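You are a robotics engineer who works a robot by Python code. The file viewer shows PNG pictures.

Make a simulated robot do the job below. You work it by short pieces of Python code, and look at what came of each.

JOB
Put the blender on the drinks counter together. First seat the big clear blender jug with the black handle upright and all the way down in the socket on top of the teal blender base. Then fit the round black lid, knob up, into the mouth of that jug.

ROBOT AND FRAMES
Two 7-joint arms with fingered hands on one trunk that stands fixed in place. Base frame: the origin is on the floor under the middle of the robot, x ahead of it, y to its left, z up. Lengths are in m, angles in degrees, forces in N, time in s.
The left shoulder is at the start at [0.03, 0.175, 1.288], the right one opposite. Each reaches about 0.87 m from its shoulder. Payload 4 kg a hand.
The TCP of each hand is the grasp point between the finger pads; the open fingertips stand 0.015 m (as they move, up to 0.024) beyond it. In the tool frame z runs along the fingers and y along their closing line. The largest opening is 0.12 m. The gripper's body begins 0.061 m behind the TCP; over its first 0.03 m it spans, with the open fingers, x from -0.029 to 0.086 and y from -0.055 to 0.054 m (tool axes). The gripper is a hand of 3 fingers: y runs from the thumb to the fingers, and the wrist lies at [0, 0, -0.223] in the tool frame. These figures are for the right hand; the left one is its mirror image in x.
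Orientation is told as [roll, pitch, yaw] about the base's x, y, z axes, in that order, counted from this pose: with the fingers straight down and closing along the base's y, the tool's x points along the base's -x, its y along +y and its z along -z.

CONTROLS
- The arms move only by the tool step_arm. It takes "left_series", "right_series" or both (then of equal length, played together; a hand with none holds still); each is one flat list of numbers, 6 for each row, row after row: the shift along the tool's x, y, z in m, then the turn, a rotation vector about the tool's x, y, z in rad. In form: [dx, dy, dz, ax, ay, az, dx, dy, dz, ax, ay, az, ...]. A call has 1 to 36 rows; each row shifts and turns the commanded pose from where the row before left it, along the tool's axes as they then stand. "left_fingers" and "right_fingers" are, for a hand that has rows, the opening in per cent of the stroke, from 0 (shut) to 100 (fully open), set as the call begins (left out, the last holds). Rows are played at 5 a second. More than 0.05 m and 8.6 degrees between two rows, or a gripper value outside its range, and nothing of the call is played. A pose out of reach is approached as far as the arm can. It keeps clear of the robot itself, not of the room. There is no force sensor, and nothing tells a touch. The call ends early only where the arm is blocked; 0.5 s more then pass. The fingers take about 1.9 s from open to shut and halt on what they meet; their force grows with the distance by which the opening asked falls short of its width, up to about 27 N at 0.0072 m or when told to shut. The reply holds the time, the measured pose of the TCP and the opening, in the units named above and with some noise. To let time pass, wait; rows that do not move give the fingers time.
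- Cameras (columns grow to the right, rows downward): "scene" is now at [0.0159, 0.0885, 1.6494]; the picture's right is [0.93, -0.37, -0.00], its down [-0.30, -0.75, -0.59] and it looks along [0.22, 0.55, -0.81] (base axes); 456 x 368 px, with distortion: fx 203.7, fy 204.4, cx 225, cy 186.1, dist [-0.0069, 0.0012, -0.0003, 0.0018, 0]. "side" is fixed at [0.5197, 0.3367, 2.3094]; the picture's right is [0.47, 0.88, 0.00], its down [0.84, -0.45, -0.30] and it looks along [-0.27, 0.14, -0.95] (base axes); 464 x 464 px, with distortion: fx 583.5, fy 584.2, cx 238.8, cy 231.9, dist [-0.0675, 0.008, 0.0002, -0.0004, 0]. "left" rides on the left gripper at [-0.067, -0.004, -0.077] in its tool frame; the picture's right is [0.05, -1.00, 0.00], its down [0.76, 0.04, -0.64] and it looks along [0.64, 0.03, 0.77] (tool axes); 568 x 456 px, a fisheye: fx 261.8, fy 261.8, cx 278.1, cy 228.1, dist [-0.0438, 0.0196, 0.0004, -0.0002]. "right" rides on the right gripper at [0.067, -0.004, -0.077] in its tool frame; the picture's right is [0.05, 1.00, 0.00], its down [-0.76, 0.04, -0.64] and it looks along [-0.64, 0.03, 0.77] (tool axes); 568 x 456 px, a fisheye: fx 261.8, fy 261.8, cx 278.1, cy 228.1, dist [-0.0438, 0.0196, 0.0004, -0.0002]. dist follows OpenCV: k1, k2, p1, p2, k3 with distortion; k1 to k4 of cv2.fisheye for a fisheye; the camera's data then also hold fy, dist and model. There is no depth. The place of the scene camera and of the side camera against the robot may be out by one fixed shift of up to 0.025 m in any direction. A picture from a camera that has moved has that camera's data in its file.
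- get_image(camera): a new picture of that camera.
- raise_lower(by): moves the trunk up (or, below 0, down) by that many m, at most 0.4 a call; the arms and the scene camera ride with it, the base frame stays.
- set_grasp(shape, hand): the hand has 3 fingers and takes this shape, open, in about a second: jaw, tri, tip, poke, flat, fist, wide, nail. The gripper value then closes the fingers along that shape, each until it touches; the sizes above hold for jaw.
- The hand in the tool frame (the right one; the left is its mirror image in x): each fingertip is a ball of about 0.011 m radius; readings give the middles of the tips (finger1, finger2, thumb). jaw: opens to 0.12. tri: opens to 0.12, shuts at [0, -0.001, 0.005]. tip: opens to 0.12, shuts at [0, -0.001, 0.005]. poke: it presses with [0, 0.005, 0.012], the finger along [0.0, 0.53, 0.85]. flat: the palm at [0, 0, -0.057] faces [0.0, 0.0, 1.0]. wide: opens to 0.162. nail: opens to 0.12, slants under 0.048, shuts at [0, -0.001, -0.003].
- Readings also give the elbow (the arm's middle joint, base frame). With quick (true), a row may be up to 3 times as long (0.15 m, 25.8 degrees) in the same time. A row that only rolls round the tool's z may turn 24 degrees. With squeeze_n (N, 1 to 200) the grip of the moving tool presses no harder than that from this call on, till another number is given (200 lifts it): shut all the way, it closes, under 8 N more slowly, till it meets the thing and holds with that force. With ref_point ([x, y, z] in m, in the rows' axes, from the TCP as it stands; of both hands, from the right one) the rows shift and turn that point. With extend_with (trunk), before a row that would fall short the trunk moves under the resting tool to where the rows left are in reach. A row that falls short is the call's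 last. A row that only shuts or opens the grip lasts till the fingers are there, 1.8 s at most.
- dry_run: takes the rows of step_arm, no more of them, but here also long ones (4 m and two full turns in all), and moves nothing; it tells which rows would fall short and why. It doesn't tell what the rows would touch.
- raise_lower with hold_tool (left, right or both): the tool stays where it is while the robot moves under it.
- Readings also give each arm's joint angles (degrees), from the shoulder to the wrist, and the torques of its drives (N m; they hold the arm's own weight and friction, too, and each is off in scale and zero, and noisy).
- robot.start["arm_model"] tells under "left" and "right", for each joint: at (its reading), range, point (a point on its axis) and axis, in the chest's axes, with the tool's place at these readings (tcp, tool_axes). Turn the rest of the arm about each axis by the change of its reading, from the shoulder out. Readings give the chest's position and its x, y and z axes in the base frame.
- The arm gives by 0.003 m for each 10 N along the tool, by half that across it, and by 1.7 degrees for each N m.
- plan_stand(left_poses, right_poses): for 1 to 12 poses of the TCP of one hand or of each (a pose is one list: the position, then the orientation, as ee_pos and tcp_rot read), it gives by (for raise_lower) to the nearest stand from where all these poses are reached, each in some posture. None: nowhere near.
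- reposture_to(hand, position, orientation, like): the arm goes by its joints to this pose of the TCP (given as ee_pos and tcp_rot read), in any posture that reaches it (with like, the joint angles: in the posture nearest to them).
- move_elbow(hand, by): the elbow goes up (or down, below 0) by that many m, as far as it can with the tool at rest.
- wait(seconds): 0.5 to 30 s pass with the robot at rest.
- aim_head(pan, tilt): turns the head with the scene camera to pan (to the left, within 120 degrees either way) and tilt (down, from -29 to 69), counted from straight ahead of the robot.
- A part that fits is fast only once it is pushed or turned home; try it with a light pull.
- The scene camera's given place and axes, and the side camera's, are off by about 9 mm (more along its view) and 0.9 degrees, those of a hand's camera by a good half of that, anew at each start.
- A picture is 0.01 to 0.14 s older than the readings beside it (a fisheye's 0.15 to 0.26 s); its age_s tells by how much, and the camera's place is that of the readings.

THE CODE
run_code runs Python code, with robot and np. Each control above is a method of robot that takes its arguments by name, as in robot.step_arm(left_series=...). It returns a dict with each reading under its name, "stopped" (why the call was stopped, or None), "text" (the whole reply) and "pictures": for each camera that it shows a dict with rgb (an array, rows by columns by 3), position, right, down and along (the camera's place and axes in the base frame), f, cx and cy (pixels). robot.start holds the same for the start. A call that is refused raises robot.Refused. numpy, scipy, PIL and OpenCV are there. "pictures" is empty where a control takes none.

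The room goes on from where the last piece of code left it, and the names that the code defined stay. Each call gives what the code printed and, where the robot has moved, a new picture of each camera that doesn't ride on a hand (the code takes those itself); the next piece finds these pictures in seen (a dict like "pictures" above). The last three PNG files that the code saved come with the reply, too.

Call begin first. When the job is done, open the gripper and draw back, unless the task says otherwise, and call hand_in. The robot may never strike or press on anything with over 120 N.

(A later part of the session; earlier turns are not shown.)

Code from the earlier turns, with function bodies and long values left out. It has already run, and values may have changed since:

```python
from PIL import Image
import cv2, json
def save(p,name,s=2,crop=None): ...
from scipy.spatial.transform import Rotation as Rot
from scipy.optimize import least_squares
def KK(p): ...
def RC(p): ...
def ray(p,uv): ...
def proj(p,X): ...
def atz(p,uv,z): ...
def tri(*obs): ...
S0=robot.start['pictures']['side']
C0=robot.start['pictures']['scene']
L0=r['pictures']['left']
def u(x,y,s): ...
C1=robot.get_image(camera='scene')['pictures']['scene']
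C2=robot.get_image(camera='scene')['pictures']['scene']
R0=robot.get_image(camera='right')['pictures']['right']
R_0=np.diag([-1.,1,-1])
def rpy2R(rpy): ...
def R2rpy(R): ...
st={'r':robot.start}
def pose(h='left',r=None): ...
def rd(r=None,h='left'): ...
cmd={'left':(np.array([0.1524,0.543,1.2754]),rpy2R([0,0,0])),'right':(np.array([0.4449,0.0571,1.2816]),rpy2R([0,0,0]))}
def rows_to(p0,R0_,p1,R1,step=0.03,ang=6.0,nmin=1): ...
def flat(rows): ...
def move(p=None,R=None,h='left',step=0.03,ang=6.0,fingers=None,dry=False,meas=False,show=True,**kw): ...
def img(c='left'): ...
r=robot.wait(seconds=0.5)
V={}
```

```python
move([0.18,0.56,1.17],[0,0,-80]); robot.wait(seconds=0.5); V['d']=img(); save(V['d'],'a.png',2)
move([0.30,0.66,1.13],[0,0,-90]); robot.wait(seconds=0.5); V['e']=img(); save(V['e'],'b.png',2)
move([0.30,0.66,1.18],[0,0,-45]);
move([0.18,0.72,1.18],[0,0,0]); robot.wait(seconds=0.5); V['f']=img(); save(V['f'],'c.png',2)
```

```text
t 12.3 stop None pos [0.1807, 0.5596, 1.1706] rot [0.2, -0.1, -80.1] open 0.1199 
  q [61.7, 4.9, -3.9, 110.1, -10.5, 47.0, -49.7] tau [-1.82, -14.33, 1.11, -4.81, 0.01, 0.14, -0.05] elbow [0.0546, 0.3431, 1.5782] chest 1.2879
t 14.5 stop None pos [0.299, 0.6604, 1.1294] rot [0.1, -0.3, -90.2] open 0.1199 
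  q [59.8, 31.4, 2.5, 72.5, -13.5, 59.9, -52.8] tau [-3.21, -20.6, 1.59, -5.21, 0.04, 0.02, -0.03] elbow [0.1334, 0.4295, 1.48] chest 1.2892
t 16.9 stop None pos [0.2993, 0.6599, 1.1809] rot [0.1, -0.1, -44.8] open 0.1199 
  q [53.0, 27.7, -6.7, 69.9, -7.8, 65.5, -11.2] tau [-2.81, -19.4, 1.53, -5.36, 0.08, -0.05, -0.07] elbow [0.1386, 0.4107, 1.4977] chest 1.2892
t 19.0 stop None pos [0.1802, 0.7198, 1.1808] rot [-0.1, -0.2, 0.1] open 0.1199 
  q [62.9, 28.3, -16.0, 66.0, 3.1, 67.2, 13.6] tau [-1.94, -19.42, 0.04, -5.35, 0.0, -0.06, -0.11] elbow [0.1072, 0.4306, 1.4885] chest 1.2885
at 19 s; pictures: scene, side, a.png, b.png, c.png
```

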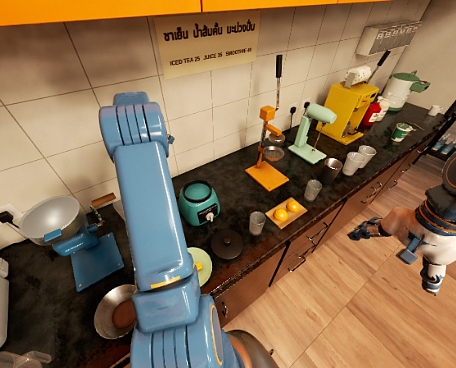

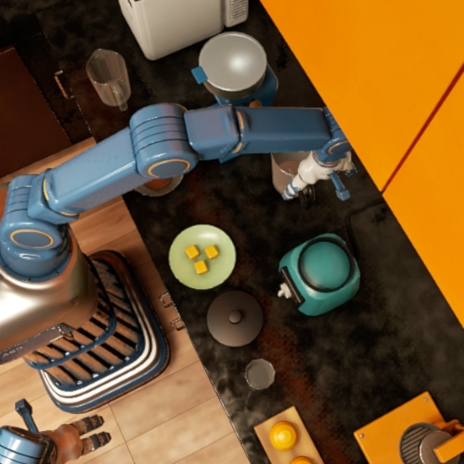

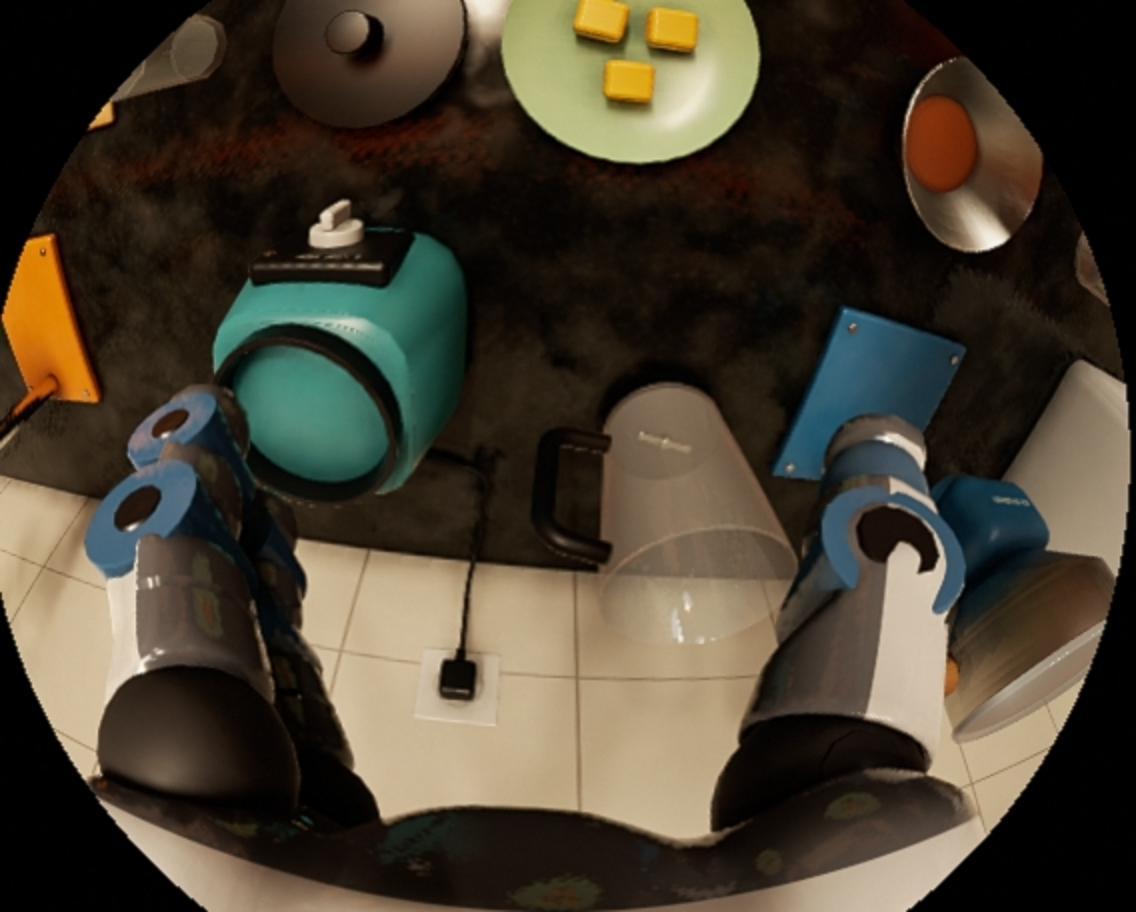

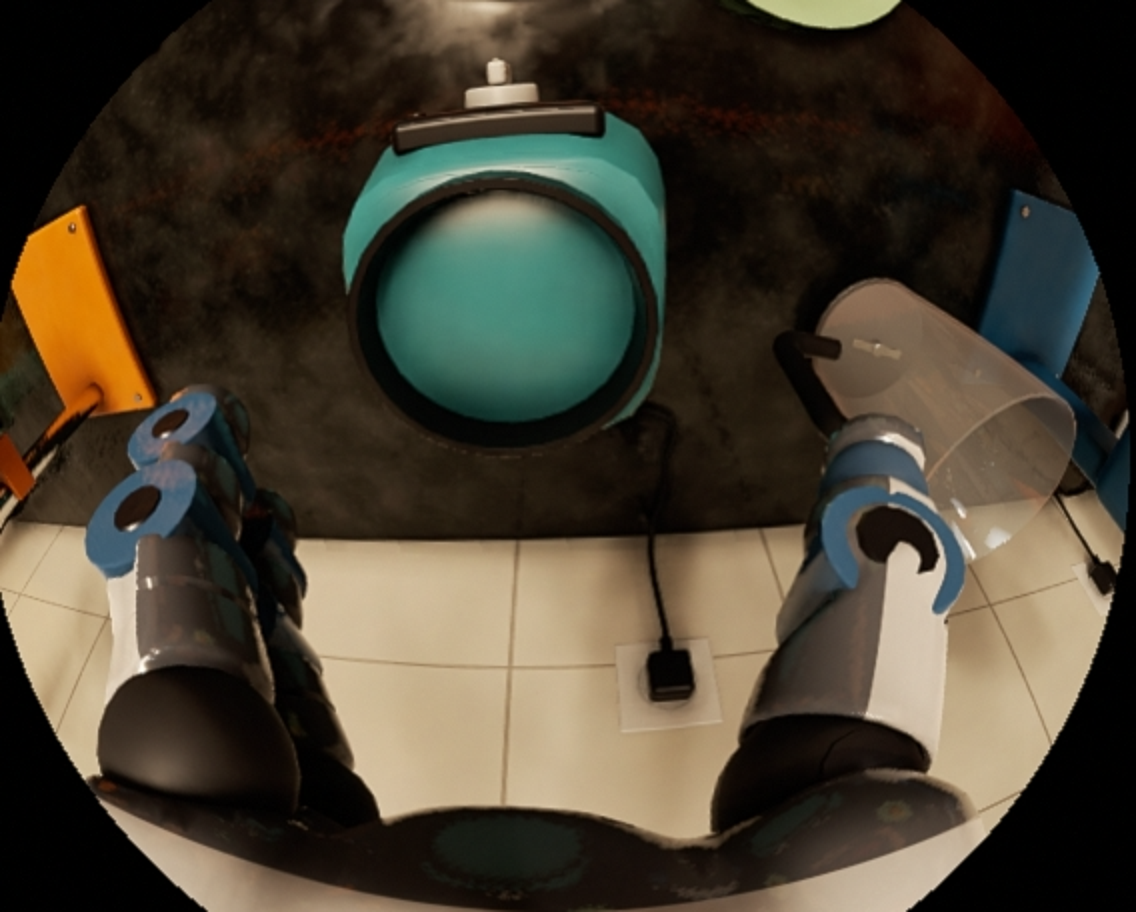

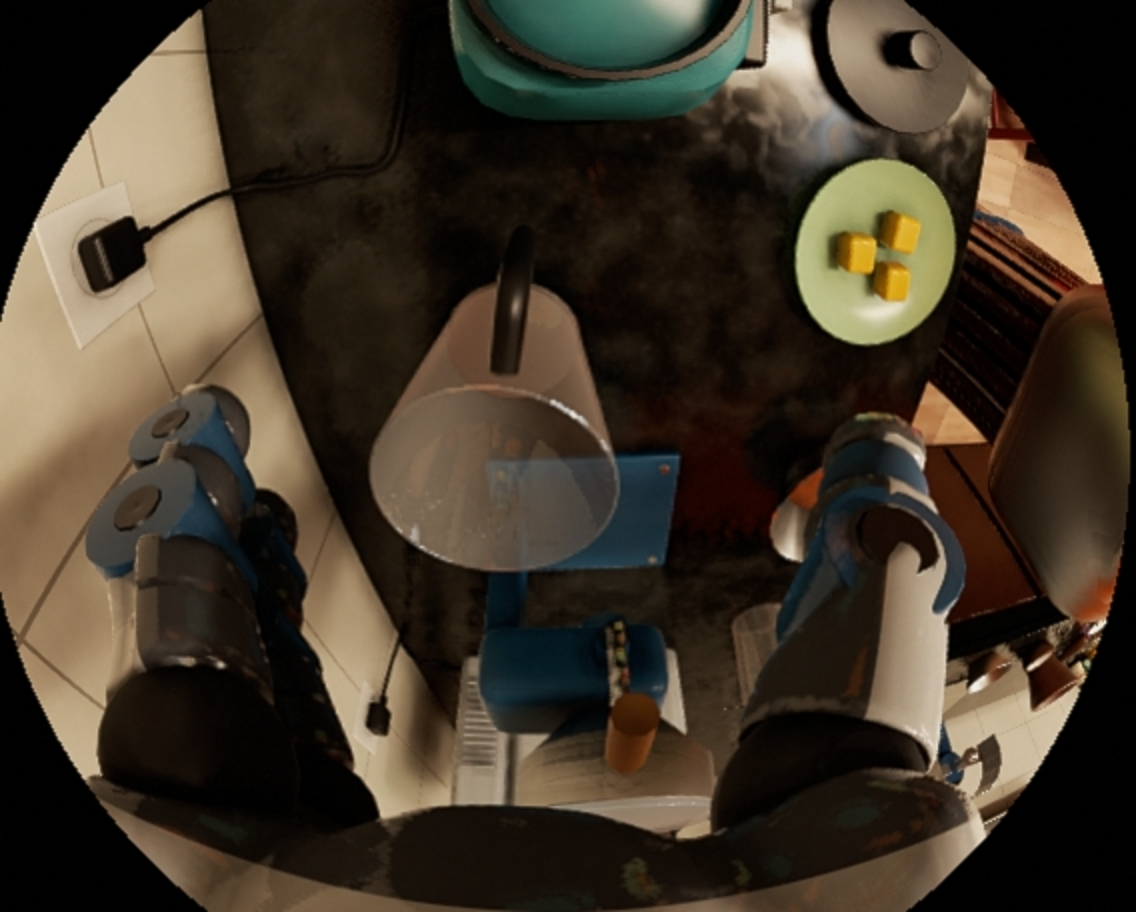

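```python
V['0']=L0
obs={
'knob':dict(a=(681,157),b=(759,302),c=(575,91),d=(347,33),f=(925,50)),
'c1':{'0':(631,179),'a':(641,341),'b':(697,462),'c':(775,251),'d':(629,83),'f':(859,252)},
'c2':{'0':(681,204),'a':(686,362),'b':(737,478),'c':(829,222),'d':(674,32),'f':(894,282)},
'c3':{'0':(680,156),'a':(688,318),'b':(744,441),'c':(782,188),'d':(601,20),'f':(904,231)},
's1':{'0':(490,396),'a':(508,516),'b':(554,603),'d':(852,328),'e':(1025,211),'f':(665,469)},
's2':{'0':(504,490),'a':(517,583),'d':(954,360),'f':(653,560)},
's3':{'d':(790,468),'0':(356,405)},
'o1':dict(c=(87,137),d=(43,252),e=(72,228)),
'o2':dict(c=(80,309),d=(87,393),e=(139,398)),
'p1':dict(c=(384,661),d=(423,649),e=(615,645),f=(124,182),a=(96,337)),
'p2':dict(c=(456,676),d=(499,654),e=(707,638),f=(155,290),a=(125,425)),
'p3':dict(c=(448,743),d=(495,726),e=(721,722),f=(81,348),a=(82,454)),
'p4':dict(c=(375,727),d=(415,717),e=(621,732),f=(35,226),a=(41,383)),
}
def corr(p,x):
    q=dict(p); R=RC(p); q['position']=p['position']+R@x[:3]; R2=R@Rot.from_rotvec(x[3:6]).as_matrix()
    q['right'],q['down'],q['along']=R2.T; return q
names=list(obs)
X0=np.array([tri(*[(V[k],u(*v,2)) for k,v in obs[n].items()])[0] for n in names])
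def res(z):
    x=z[:6]; X=z[6:].reshape(-1,3); cs={k:corr(V[k],x) for k in V}; o=[]
    for i,n in enumerate(names):
        for k,v in obs[n].items(): o+=list((proj(cs[k],X[i])-u(*v,2))/0.6)
    return np.r_[o,x[:3]/0.004,x[3:]/0.008]
z0=np.r_[np.zeros(6),X0.ravel()]
print('before',np.sqrt(np.mean(res(z0)[:-6]**2))*.6)
s=least_squares(res,z0,loss='soft_l1',x_scale=0.01); XC=s.x[:6]
print('after',np.sqrt(np.mean(res(s.x)[:-6]**2))*.6, XC[:3],np.degrees(XC[3:]))
cov=np.linalg.inv(s.jac.T@s.jac); print(np.sqrt(np.diag(cov))[:9])
for n,a,b in zip(names,X0,s.x[6:].reshape(-1,3)): print(n,a,b)
```

```text
before 1.5788408926978577
after 1.1058965394322207 [ 0.004  -0.0014 -0.0015] [-0.2318  0.1362 -0.0481]
[0.001  0.0029 0.0034 0.002  0.0023 0.0019 0.0008 0.0007 0.0046]
knob [0.3202 0.454  0.9151] [0.319  0.4502 0.914 ]
c1 [0.1421 0.4787 0.8865] [0.1411 0.4748 0.8882]
c2 [0.1186 0.434  0.8862] [0.1178 0.4303 0.8882]
c3 [0.166  0.4356 0.8872] [0.165  0.432  0.8889]
s1 [-0.0862  0.6286  0.8816] [-0.0866  0.6243  0.8838]
s2 [-0.2289  0.6311  0.8794] [-0.2277  0.6253  0.8834]
s3 [-0.0902  0.7924  0.8726] [-0.0826  0.779   0.8891]
o1 [0.7023 0.5894 0.8871] [0.7053 0.5905 0.8804]
o2 [0.7058 0.7675 0.8848] [0.7096 0.7725 0.8779]
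p1 [0.2674 0.9802 0.9933] [0.2639 0.9759 0.9953]
p2 [0.187  0.9739 0.9985] [0.1846 0.9809 0.992 ]
p3 [0.1885 0.9831 1.0701] [0.1861 0.978  1.0723]
p4 [0.2661 0.9854 1.0698] [0.2632 0.9814 1.0714]
at 19 s; pictures: none, as the robot has not moved
```

```python
rr=res(s.x)[:-6].reshape(-1,2)*.6; i=0
for n in names:
    print(n,end=' ')
    for k in obs[n]: print(k,np.round(rr[i],1),end=' '); i+=1
    print()
```

```text
knob a [ 0.3 -0.6] b [0.4 0.2] c [-1.   0.2] d [1.  0.3] f [0.1 0.3] 
c1 0 [-0. -0.] a [0.4 0.1] b [0.4 0.4] c [-0.8 -0.1] d [-0.2  0. ] f [-0.7  0.5] 
c2 0 [-0.5  0.1] a [ 0.2 -0.1] b [0.  0.3] c [-0.6  0. ] d [-0.1 -0.8] f [-0.2  0.7] 
c3 0 [-0.3 -0.6] a [0.3 0.1] b [-0.1  0.7] c [-0.5 -0.2] d [-0.  -0.5] f [-0.5  0.9] 
s1 0 [-0.3  0.1] a [ 0.1 -1. ] b [ 0.4 -0.8] d [0.1 0.9] e [ 0.1 -0.2] f [0.1 0.4] 
s2 0 [-0.1  0.1] a [ 1.3 -0.4] d [-0.2  0.3] f [-0.1  0.1] 
s3 d [0. 0.] 0 [-0. -0.] 
o1 c [-0.7 -0. ] d [1.  0.2] e [-0.  -0.4] 
o2 c [-0.4  0. ] d [0.9 0.3] e [-0.2 -0.4] 
p1 c [1.4 0.5] d [ 0.6 -0.5] e [0.2 0.1] f [-0.1 -0.9] a [-0.7 -0.3] 
p2 c [-0.5  2. ] d [0.8 0.7] e [ 0.1 -0.3] f [ 0.1 -0.1] a [  0.3 -10.8] 
p3 c [-0.2  0.9] d [-0.3 -0.9] e [-0.  -0.4] f [-0.1  0.3] a [0.  0.1] 
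p4 c [-0.1  0.2] d [ 0.2 -0.6] e [ 0.3 -0.3] f [-1.8 -0.5] a [0.3 0.4]
at 19 s; pictures: none, as the robot has not moved
```

```python
del obs['p2']['a']; del obs['p4']['f']; del obs['p2']['c']
s=least_squares(res,z0,loss='soft_l1',x_scale=0.01); XC=s.x[:6]
print('after',np.sqrt(np.mean(res(s.x)[:-6]**2))*.6, XC[:3],np.degrees(XC[3:]))
for n,a,b in zip(names,X0,s.x[6:].reshape(-1,3)): print(n,a,b)
PTS=dict(zip(names,s.x[6:].reshape(-1,3)))
W={k:corr(V[k],XC) for k in V}
def gam(a,g=0.6): return (255*(a/255.)**g).astype(np.uint8)
def zoom(p,name,crop,s=5,g=0.6,curves=(),pts=()):
    a=gam(p['rgb'],g)[crop[1]:crop[3],crop[0]:crop[2]]
    a=cv2.resize(a,None,fx=s,fy=s,interpolation=cv2.INTER_CUBIC)
    cols=[(255,0,0),(0,255,0),(255,255,0),(255,0,255),(0,200,255),(255,128,0)]
    for i,c in enumerate(curves):
        uv=(np.atleast_2d(proj(p,c))-crop[:2]+.5)*s-.5
        for q in uv:
            if np.all(np.abs(q)<1e4): cv2.circle(a,(int(round(q[0])),int(round(q[1]))),1 if len(uv)>4 else 3,cols[i%6],-1)
    if name: Image.fromarray(a).save(name)
    return a
def uz(crop,s,P): return (np.array(P,float)+.5)/s-.5+np.array(crop[:2])
def circ(c,r,n=90): 
    t=np.linspace(0,2*np.pi,n,endpoint=False); return np.c_[c[0]+r*np.cos(t),c[1]+r*np.sin(t),np.full(n,c[2])]
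zoom(W['e'],'a.png',(160,60,350,240),5,0.5)
zoom(W['b'],'b.png',(135,110,285,250),6,0.5)
zoom(W['c'],'c.png',(135,160,275,290),7,0.5)
```

```text
after 0.4616676724951627 [ 0.0039 -0.0012 -0.0013] [-0.2111  0.1248 -0.037 ]
knob [0.3202 0.454  0.9151] [0.3189 0.4504 0.9141]
c1 [0.1421 0.4787 0.8865] [0.1411 0.4749 0.8883]
c2 [0.1186 0.434  0.8862] [0.1178 0.4304 0.8882]
c3 [0.166  0.4356 0.8872] [0.165  0.4321 0.889 ]
s1 [-0.0862  0.6286  0.8816] [-0.0865  0.6245  0.8838]
s2 [-0.2289  0.6311  0.8794] [-0.2277  0.6255  0.8833]
s3 [-0.0902  0.7924  0.8726] [-0.0824  0.7791  0.8892]
o1 [0.7023 0.5894 0.8871] [0.7053 0.5905 0.8804]
o2 [0.7058 0.7675 0.8848] [0.7096 0.7724 0.8779]
p1 [0.2674 0.9802 0.9933] [0.264  0.9761 0.9952]
p2 [0.187  0.9739 0.9985] [0.1851 0.9804 0.9925]
p3 [0.1885 0.9831 1.0701] [0.1862 0.9781 1.0722]
p4 [0.2661 0.9854 1.0698] [0.2638 0.9822 1.0714]
at 19 s; pictures: a.png, b.png, c.png
```

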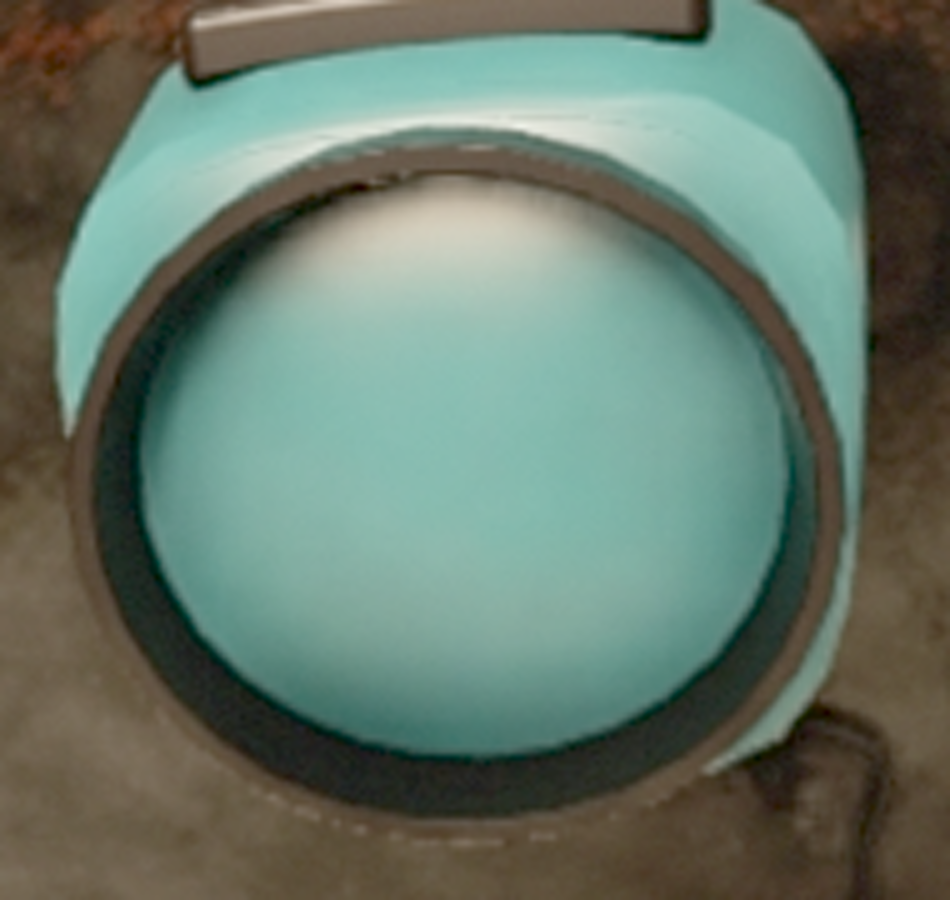

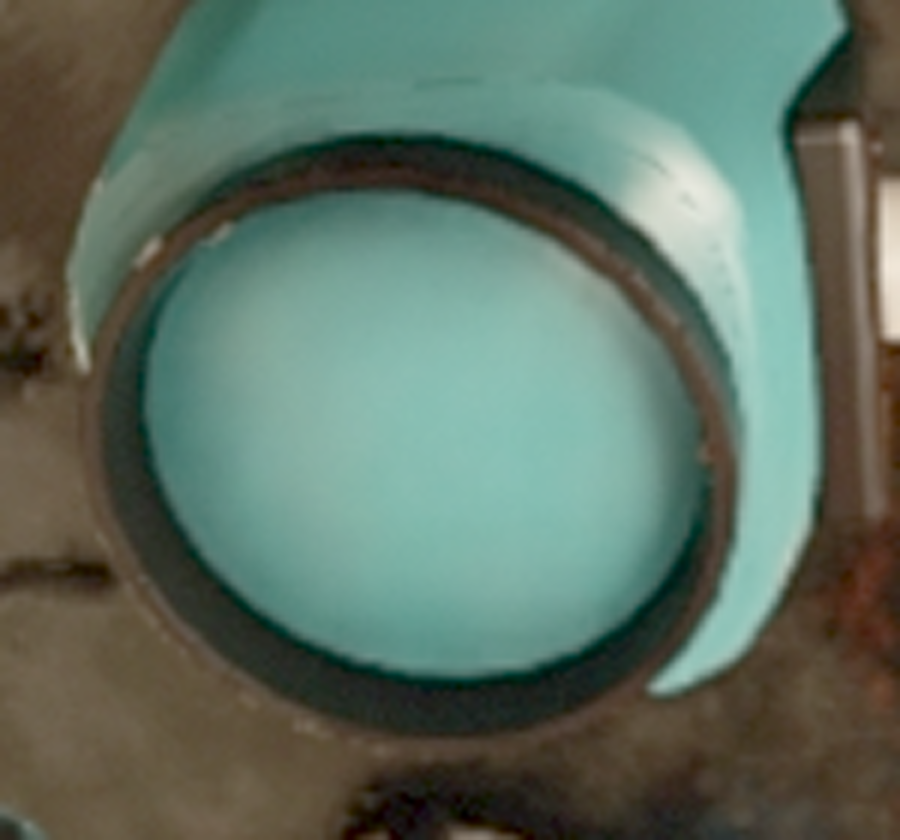

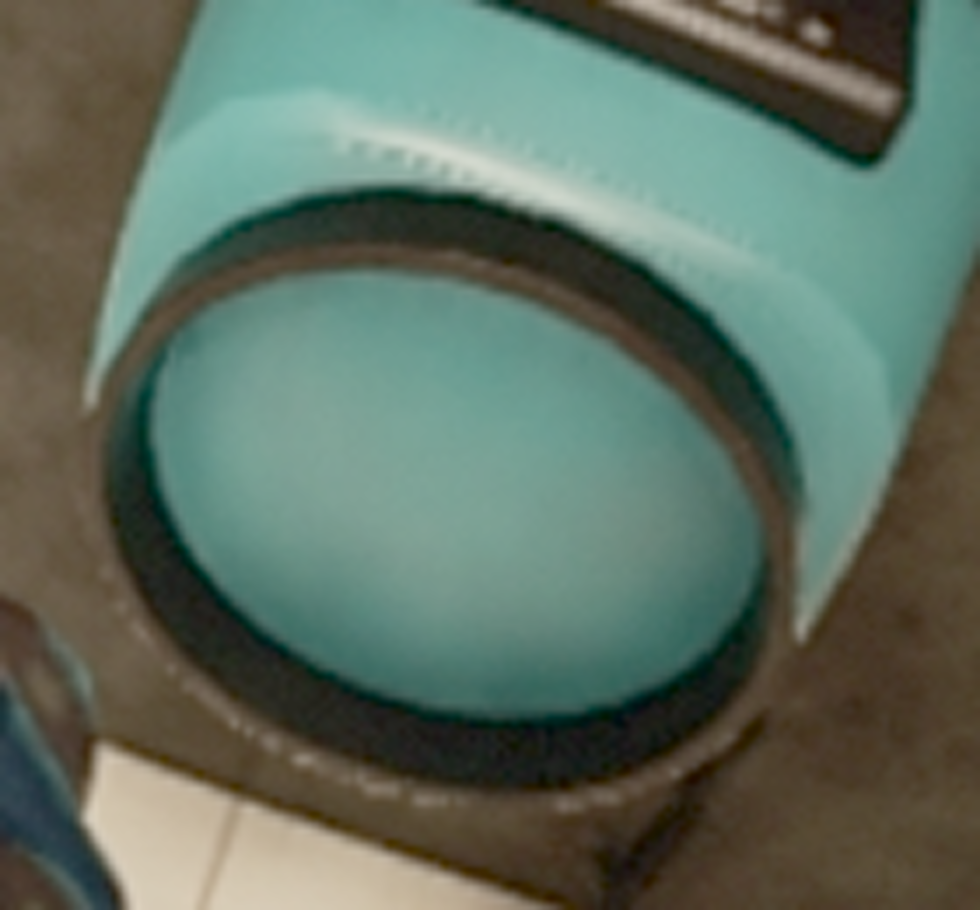

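```python
def fitcirc(data,x0,fixed={}):
    free=[i for i in range(4) if i not in fixed]
    def full(y):
        x=np.array(x0,float); x[free]=y
        for k,v in fixed.items(): x[k]=v
        return x
    def f(y):
        x=full(y); o=[]
        for p,uv in data:
            c=proj(p,circ(x[:3],x[3],360)); c2=np.roll(c,-1,0)
            for q in uv:
                i=np.argmin(np.linalg.norm((c+c2)/2-q,axis=1)); t=c2[i]-c[i]; t/=np.linalg.norm(t)
                d=q-c[i]; o.append(t[0]*d[1]-t[1]*d[0])
        return np.array(o)
    s_=least_squares(f,np.array(x0,float)[free],x_scale=0.01,loss='soft_l1')
    print('circle',full(s_.x),'rms px',round(float(np.sqrt(np.mean(f(s_.x)**2))),2)); return full(s_.x)
ce=(160,60);cb=(135,110);cc=(135,160)
top_in=fitcirc([(W['e'],uz(ce,5,[(460,172),(600,200),(720,278),(790,375),(820,490),(795,620),(720,725),(600,797),(470,819),(330,797),(210,728),(125,620),(93,490),(118,370),(185,277),(300,203)])),
 (W['b'],uz(cb,6,[(370,188),(490,213),(600,275),(680,370),(712,480),(690,600),(610,690),(460,739),(330,717),(210,645),(125,540),(100,430),(125,320),(200,240)])),
 (W['c'],uz(cc,7,[(370,266),(520,295),(660,372),(745,470),(773,580),(740,700),(640,772),(520,789),(380,768),(240,695),(140,590),(105,470),(140,360),(230,290)]))],[.32,.69,1.0,.06])
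floor_in=fitcirc([(W['e'],uz(ce,5,[(141,450),(160,555),(230,660),(340,730),(470,757),(600,735),(700,670),(768,570),(788,470),(160,350)])),
 (W['b'],uz(cb,6,[(145,400),(165,500),(230,590),(330,655),(450,679),(570,655),(660,590)])),
 (W['c'],uz(cc,7,[(150,430),(180,540),(260,635),(380,700),(500,720),(620,708),(720,650)]))],[.32,.69,.99,.06])
zoom(W['f'],'a.png',(175,105,325,295),5.5,0.7)
zoom(W['d'],'b.png',(260,180,410,330),6,0.7)
zoom(W['b'],'c.png',(150,235,250,360),8,0.7)
```

```text
circle [0.3207 0.6881 1.013  0.0614] rms px 0.65
circle [0.3206 0.6874 0.9985 0.0578] rms px 0.51
at 19 s; pictures: a.png, b.png, c.png
```

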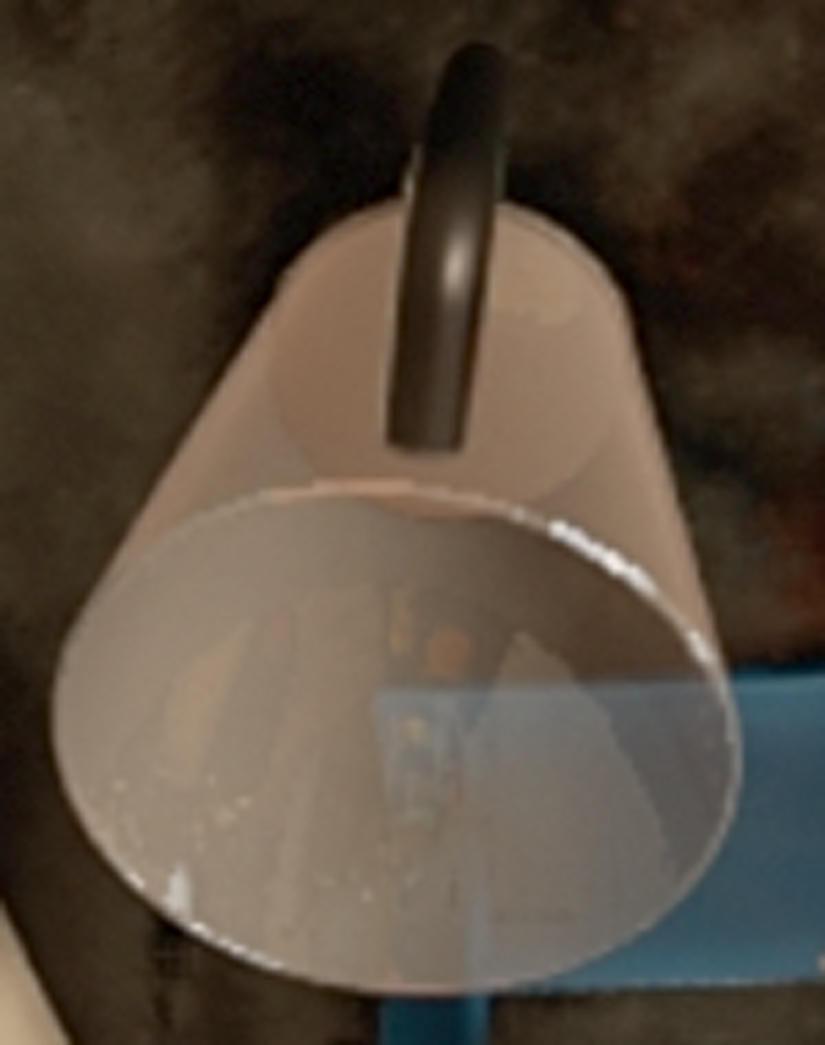

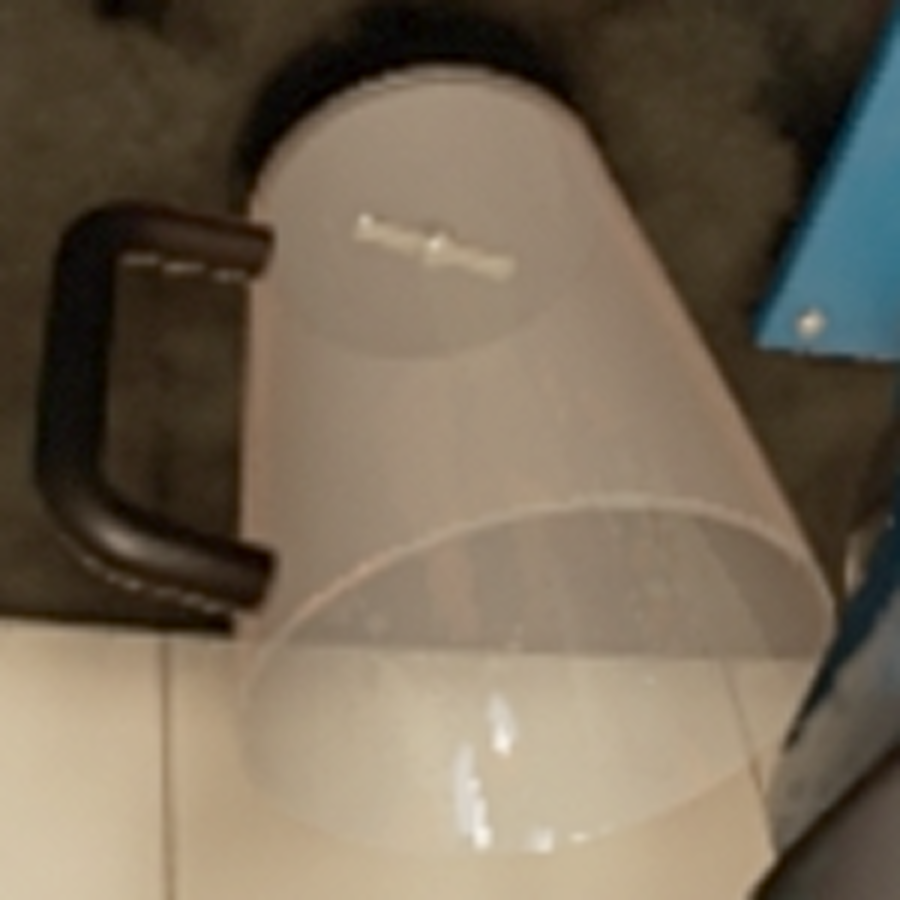

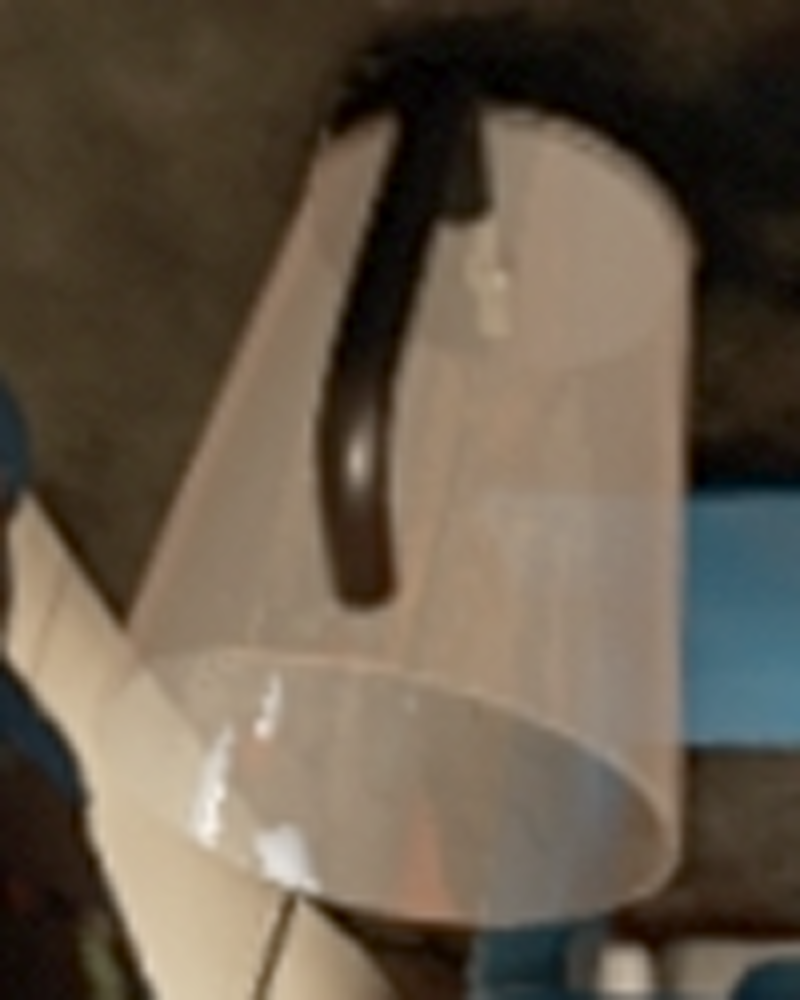

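```python
cf=(175,105);cd=(260,180);cb=(150,235)
jtop=fitcirc([(W['f'],uz(cf,5.5,[(370,478),(500,498),(620,550),(715,650),(742,760),(700,875),(570,968),(420,997),(270,972),(140,895),(65,790),(52,700),(110,580),(230,505)])),
 (W['d'],uz(cd,6,[(620,492),(740,512),(820,580),(836,630),(480,512),(350,570),(260,660),(240,730),(300,810),(480,857),(620,835)])),
 (W['b'],uz(cb,8,[(250,646),(400,665),(560,720),(660,800),(682,860),(600,915),(480,927),(320,900),(170,830),(95,740),(140,668)]))],[.08,.74,1.09,.065])
jbot=fitcirc([(W['f'],uz(cf,5.5,[(390,199),(340,222),(290,268),(510,203),(570,232),(615,280)])),
 (W['d'],uz(cd,6,[(440,62),(520,75),(575,115),(370,76),(300,125),(260,180)])),
 (W['b'],uz(cb,8,[(500,102),(580,122),(650,170),(692,230),(380,115),(335,140)]))],[.08,.74,.875,.05])
print('handle',tri((W['f'],uz(cf,5.5,(425,440))),(W['d'],uz(cd,6,(265,582))),(W['b'],uz(cb,8,(365,590)))))
print('handle corner',tri((W['f'],uz(cf,5.5,(450,265))),(W['d'],uz(cd,6,(80,510))),(W['b'],uz(cb,8,(355,450)))))
print('blade',tri((W['d'],uz(cd,6,(435,247))),(W['b'],uz(cb,8,(490,280))),(W['e'],u(877,349,2))))
print('shaver handle end',tri((W['f'],u(634,716,2)),(W['a'],u(384,693,2)),(W['0'],u(314,528,2))))
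zoom(W['a'],'a.png',(285,25,390,125),8,0.6)
zoom(W['b'],'b.png',(320,90,425,190),8,0.6)
zoom(W['f'],'c.png',(400,0,500,80),9,0.6)
```

```text
circle [0.0584 0.7569 1.0584 0.0681] rms px 0.73
circle [0.0575 0.757  0.8866 0.0549] rms px 0.38
handle (array([0.1222, 0.7445, 1.0395]), [0.0005, 0.0014, 0.0017])
handle corner (array([0.1582, 0.7368, 1.0318]), [0.0052, 0.0052, 0.0011])
blade (array([0.0587, 0.7575, 0.9002]), [0.0016, 0.0015, 0.0003])
shaver handle end (array([0.017 , 0.689 , 1.1677]), [0.0003, 0.0011, 0.0013])
at 19 s; pictures: a.png, b.png, c.png
```

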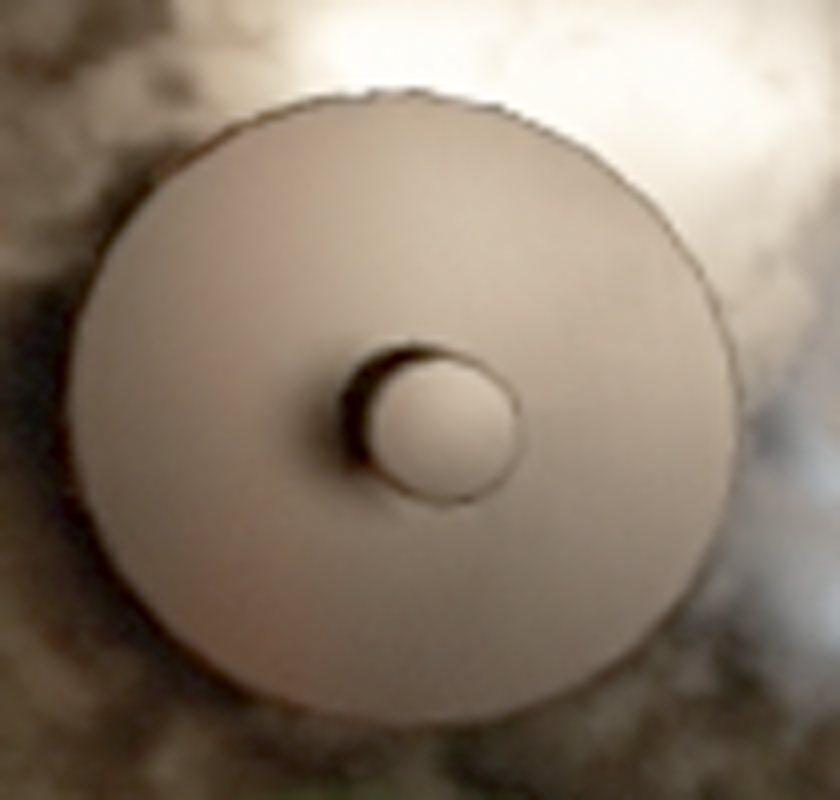

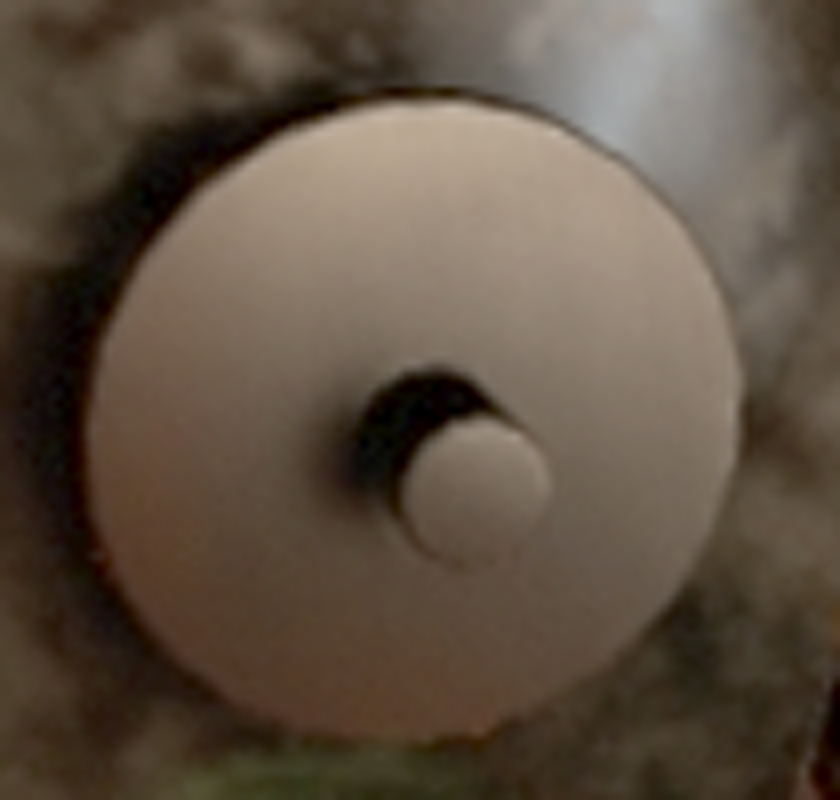

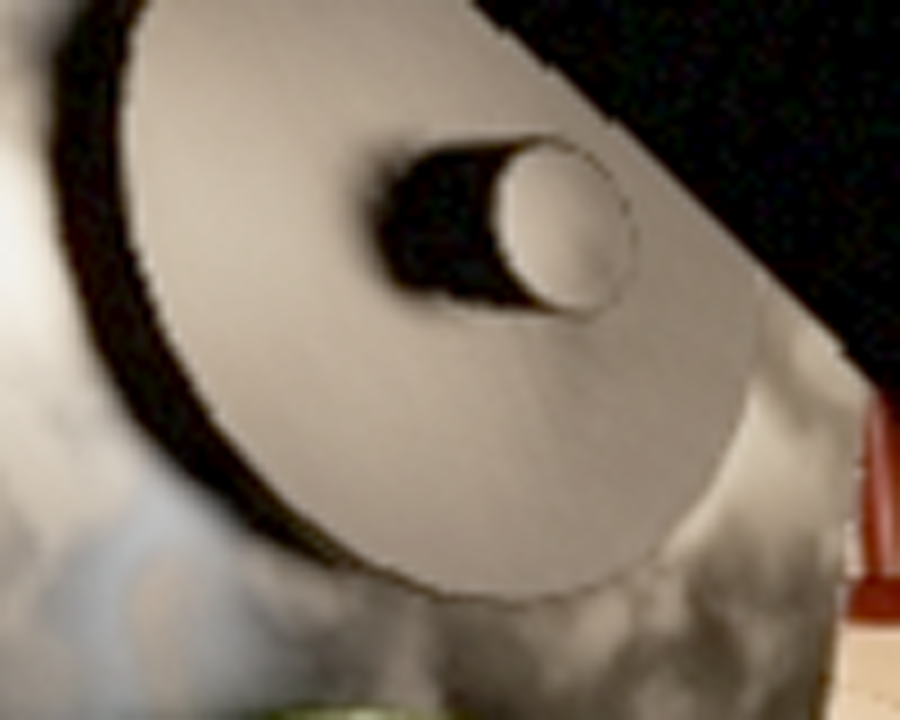

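```python
ca=(285,25);cb=(320,90);cf=(400,0)
lid=fitcirc([(W['a'],uz(ca,8,[(400,95),(560,135),(690,255),(740,420),(690,585),(560,695),(410,725),(250,690),(120,580),(70,420),(110,250),(240,130)])),
 (W['b'],uz(cb,8,[(430,98),(590,140),(700,250),(742,390),(690,580),(560,700),(400,745),(240,705),(120,590),(87,430),(130,275),(260,145)])),
 (W['f'],uz(cf,9,[(125,130),(145,290),(215,430),(340,555),(500,600),(660,555),(750,400)]))],[.32,.45,.89,.07])
knob=fitcirc([(W['a'],uz(ca,8,[(440,355),(520,430),(445,503),(368,425)])),
 (W['b'],uz(cb,8,[(480,417),(552,485),(475,570),(400,495)])),
 (W['f'],uz(cf,9,[(545,140),(497,210),(580,313),(637,240)]))],[.32,.45,.914,.014])
cs=[circ(jbot[:3],jbot[3],40),circ([jbot[0],jbot[1],0.868],jbot[3],40)]
zoom(W['d'],'a.png',(280,160,390,250),8,0.35,curves=cs)
zoom(W['e'],'b.png',(380,115,490,215),8,0.35,curves=cs)
zoom(W['c'],'c.png',(275,210,385,300),8,0.35,curves=cs)
```

```text
circle [0.318  0.4515 0.8879 0.0698] rms px 0.42
circle [0.3188 0.4517 0.9164 0.0151] rms px 0.3
at 19 s; pictures: a.png, b.png, c.png
```

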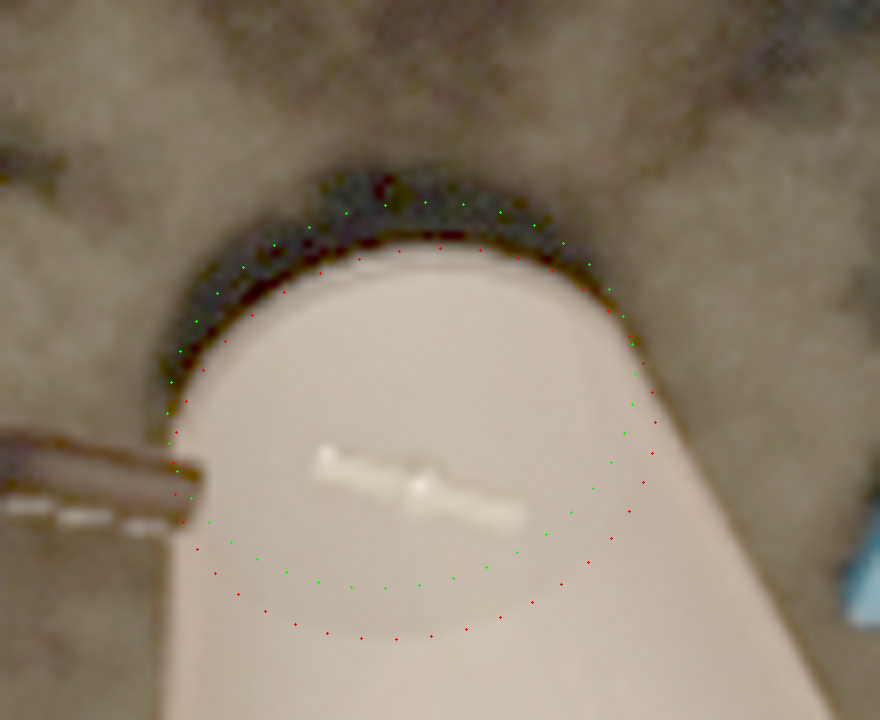

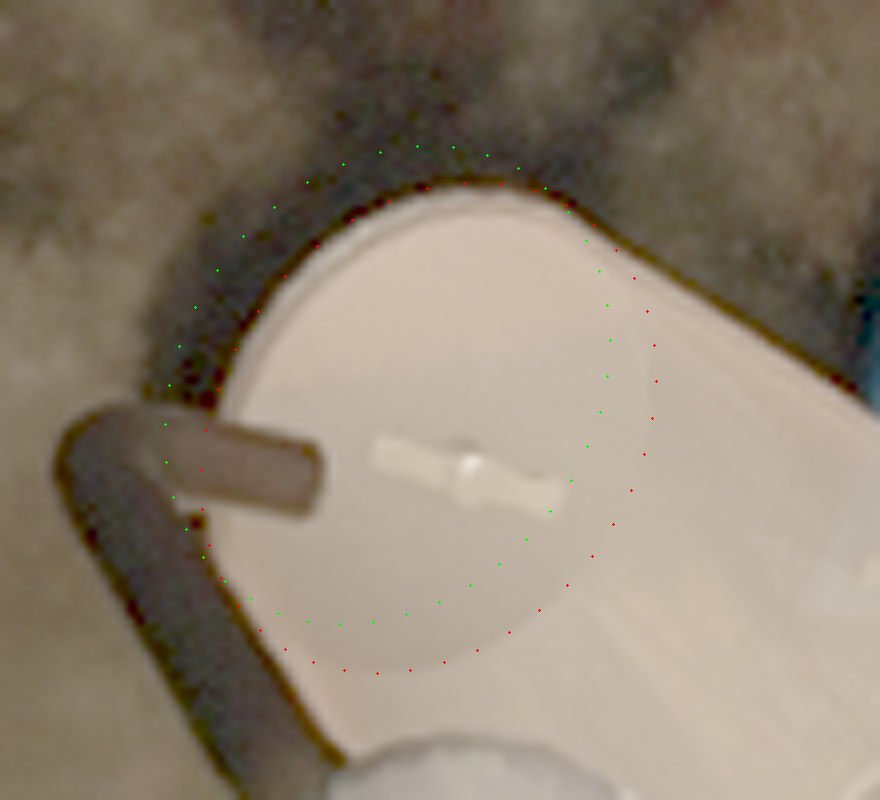

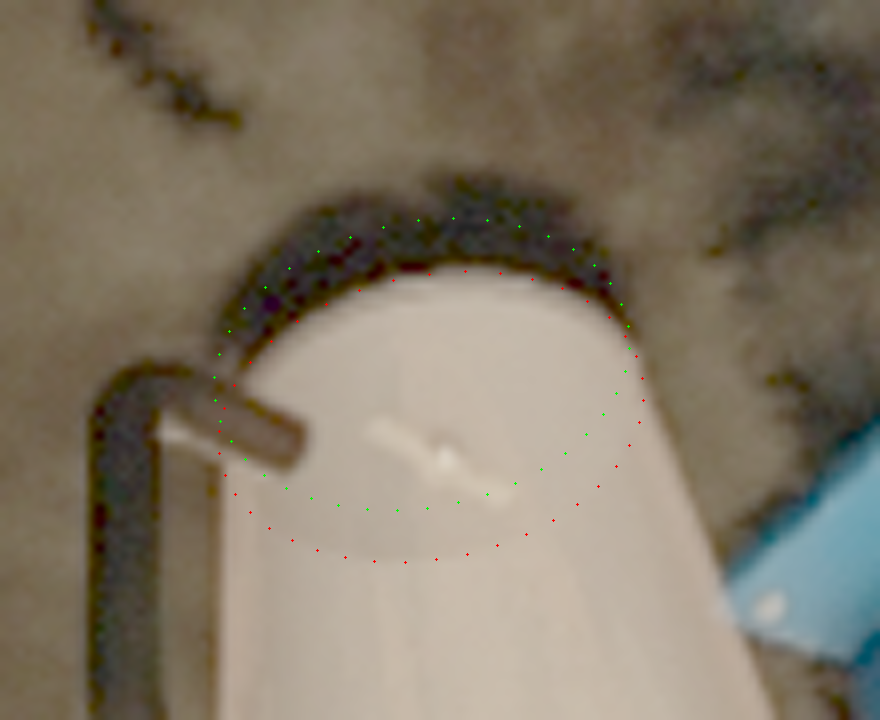

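```python
def Rzx(z,x):
    z=np.array(z,float); z/=np.linalg.norm(z); x=np.array(x,float); x-=z*(x@z); x/=np.linalg.norm(x); return np.c_[x,np.cross(z,x),z]
RR=Rzx([-0.25,1,0.05],[0,0,1])
d=move([0.47,0.30,1.08],RR,h='right',dry=True)
r=robot.set_grasp(shape='wide',hand='left'); st['r']=r; rd(); print(r['left_fingertips'])
```

```text
every row is in reach
right fingertips at the last pose, as now bent (base frame): [[0.535, 0.321, 1.096], [0.535, 0.323, 1.066], [0.398, 0.286, 1.081]]
t 20.4 stop None pos [0.1805, 0.7199, 1.1807] rot [-0.1, -0.1, 0.0] open 0.1598 
  q [62.8, 28.3, -15.9, 66.0, 3.0, 67.1, 13.6] tau [-1.9, -19.88, -0.13, -5.32, 0.07, -0.03, -0.04] elbow [0.1058, 0.431, 1.4884] chest 1.2885
[[-0.0147, 0.0899, -0.0087], [0.0149, 0.09, -0.0095], [-0.0003, -0.0899, -0.0104]]
at 20 s; pictures: scene, side
```

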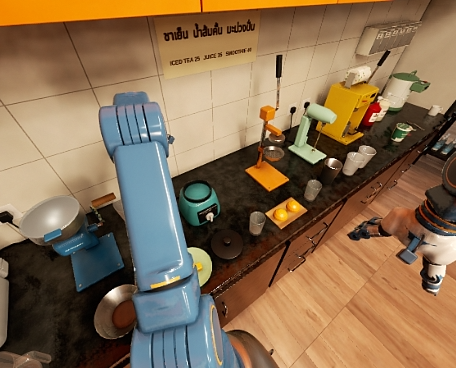

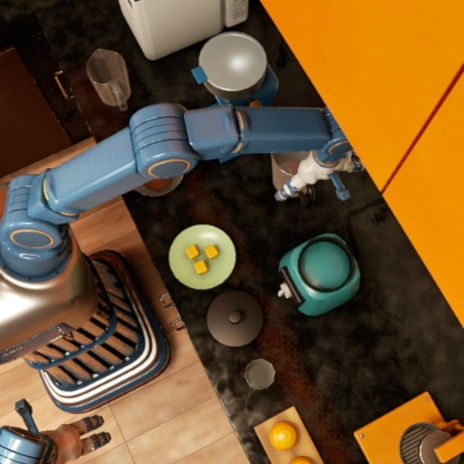

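```python
move([0.47,0.30,1.08],RR,h='right'); robot.wait(seconds=0.5)
Q={}; Q['a']=img('right'); save(Q['a'],'a.png',2)
```

```text
t 24.8 stop None pos [0.4689, 0.2995, 1.0792] rot [177.0, 87.3, 101.0] open 0.1198 
  q [-3.1, 97.1, 31.4, 56.1, 49.5, 57.4, -45.1] tau [-7.92, -16.48, 5.48, -2.91, 0.88, 0.75, 0.15] elbow [0.357, -0.116, 1.2347] chest 1.2885
at 25 s; pictures: scene, side, a.png
```

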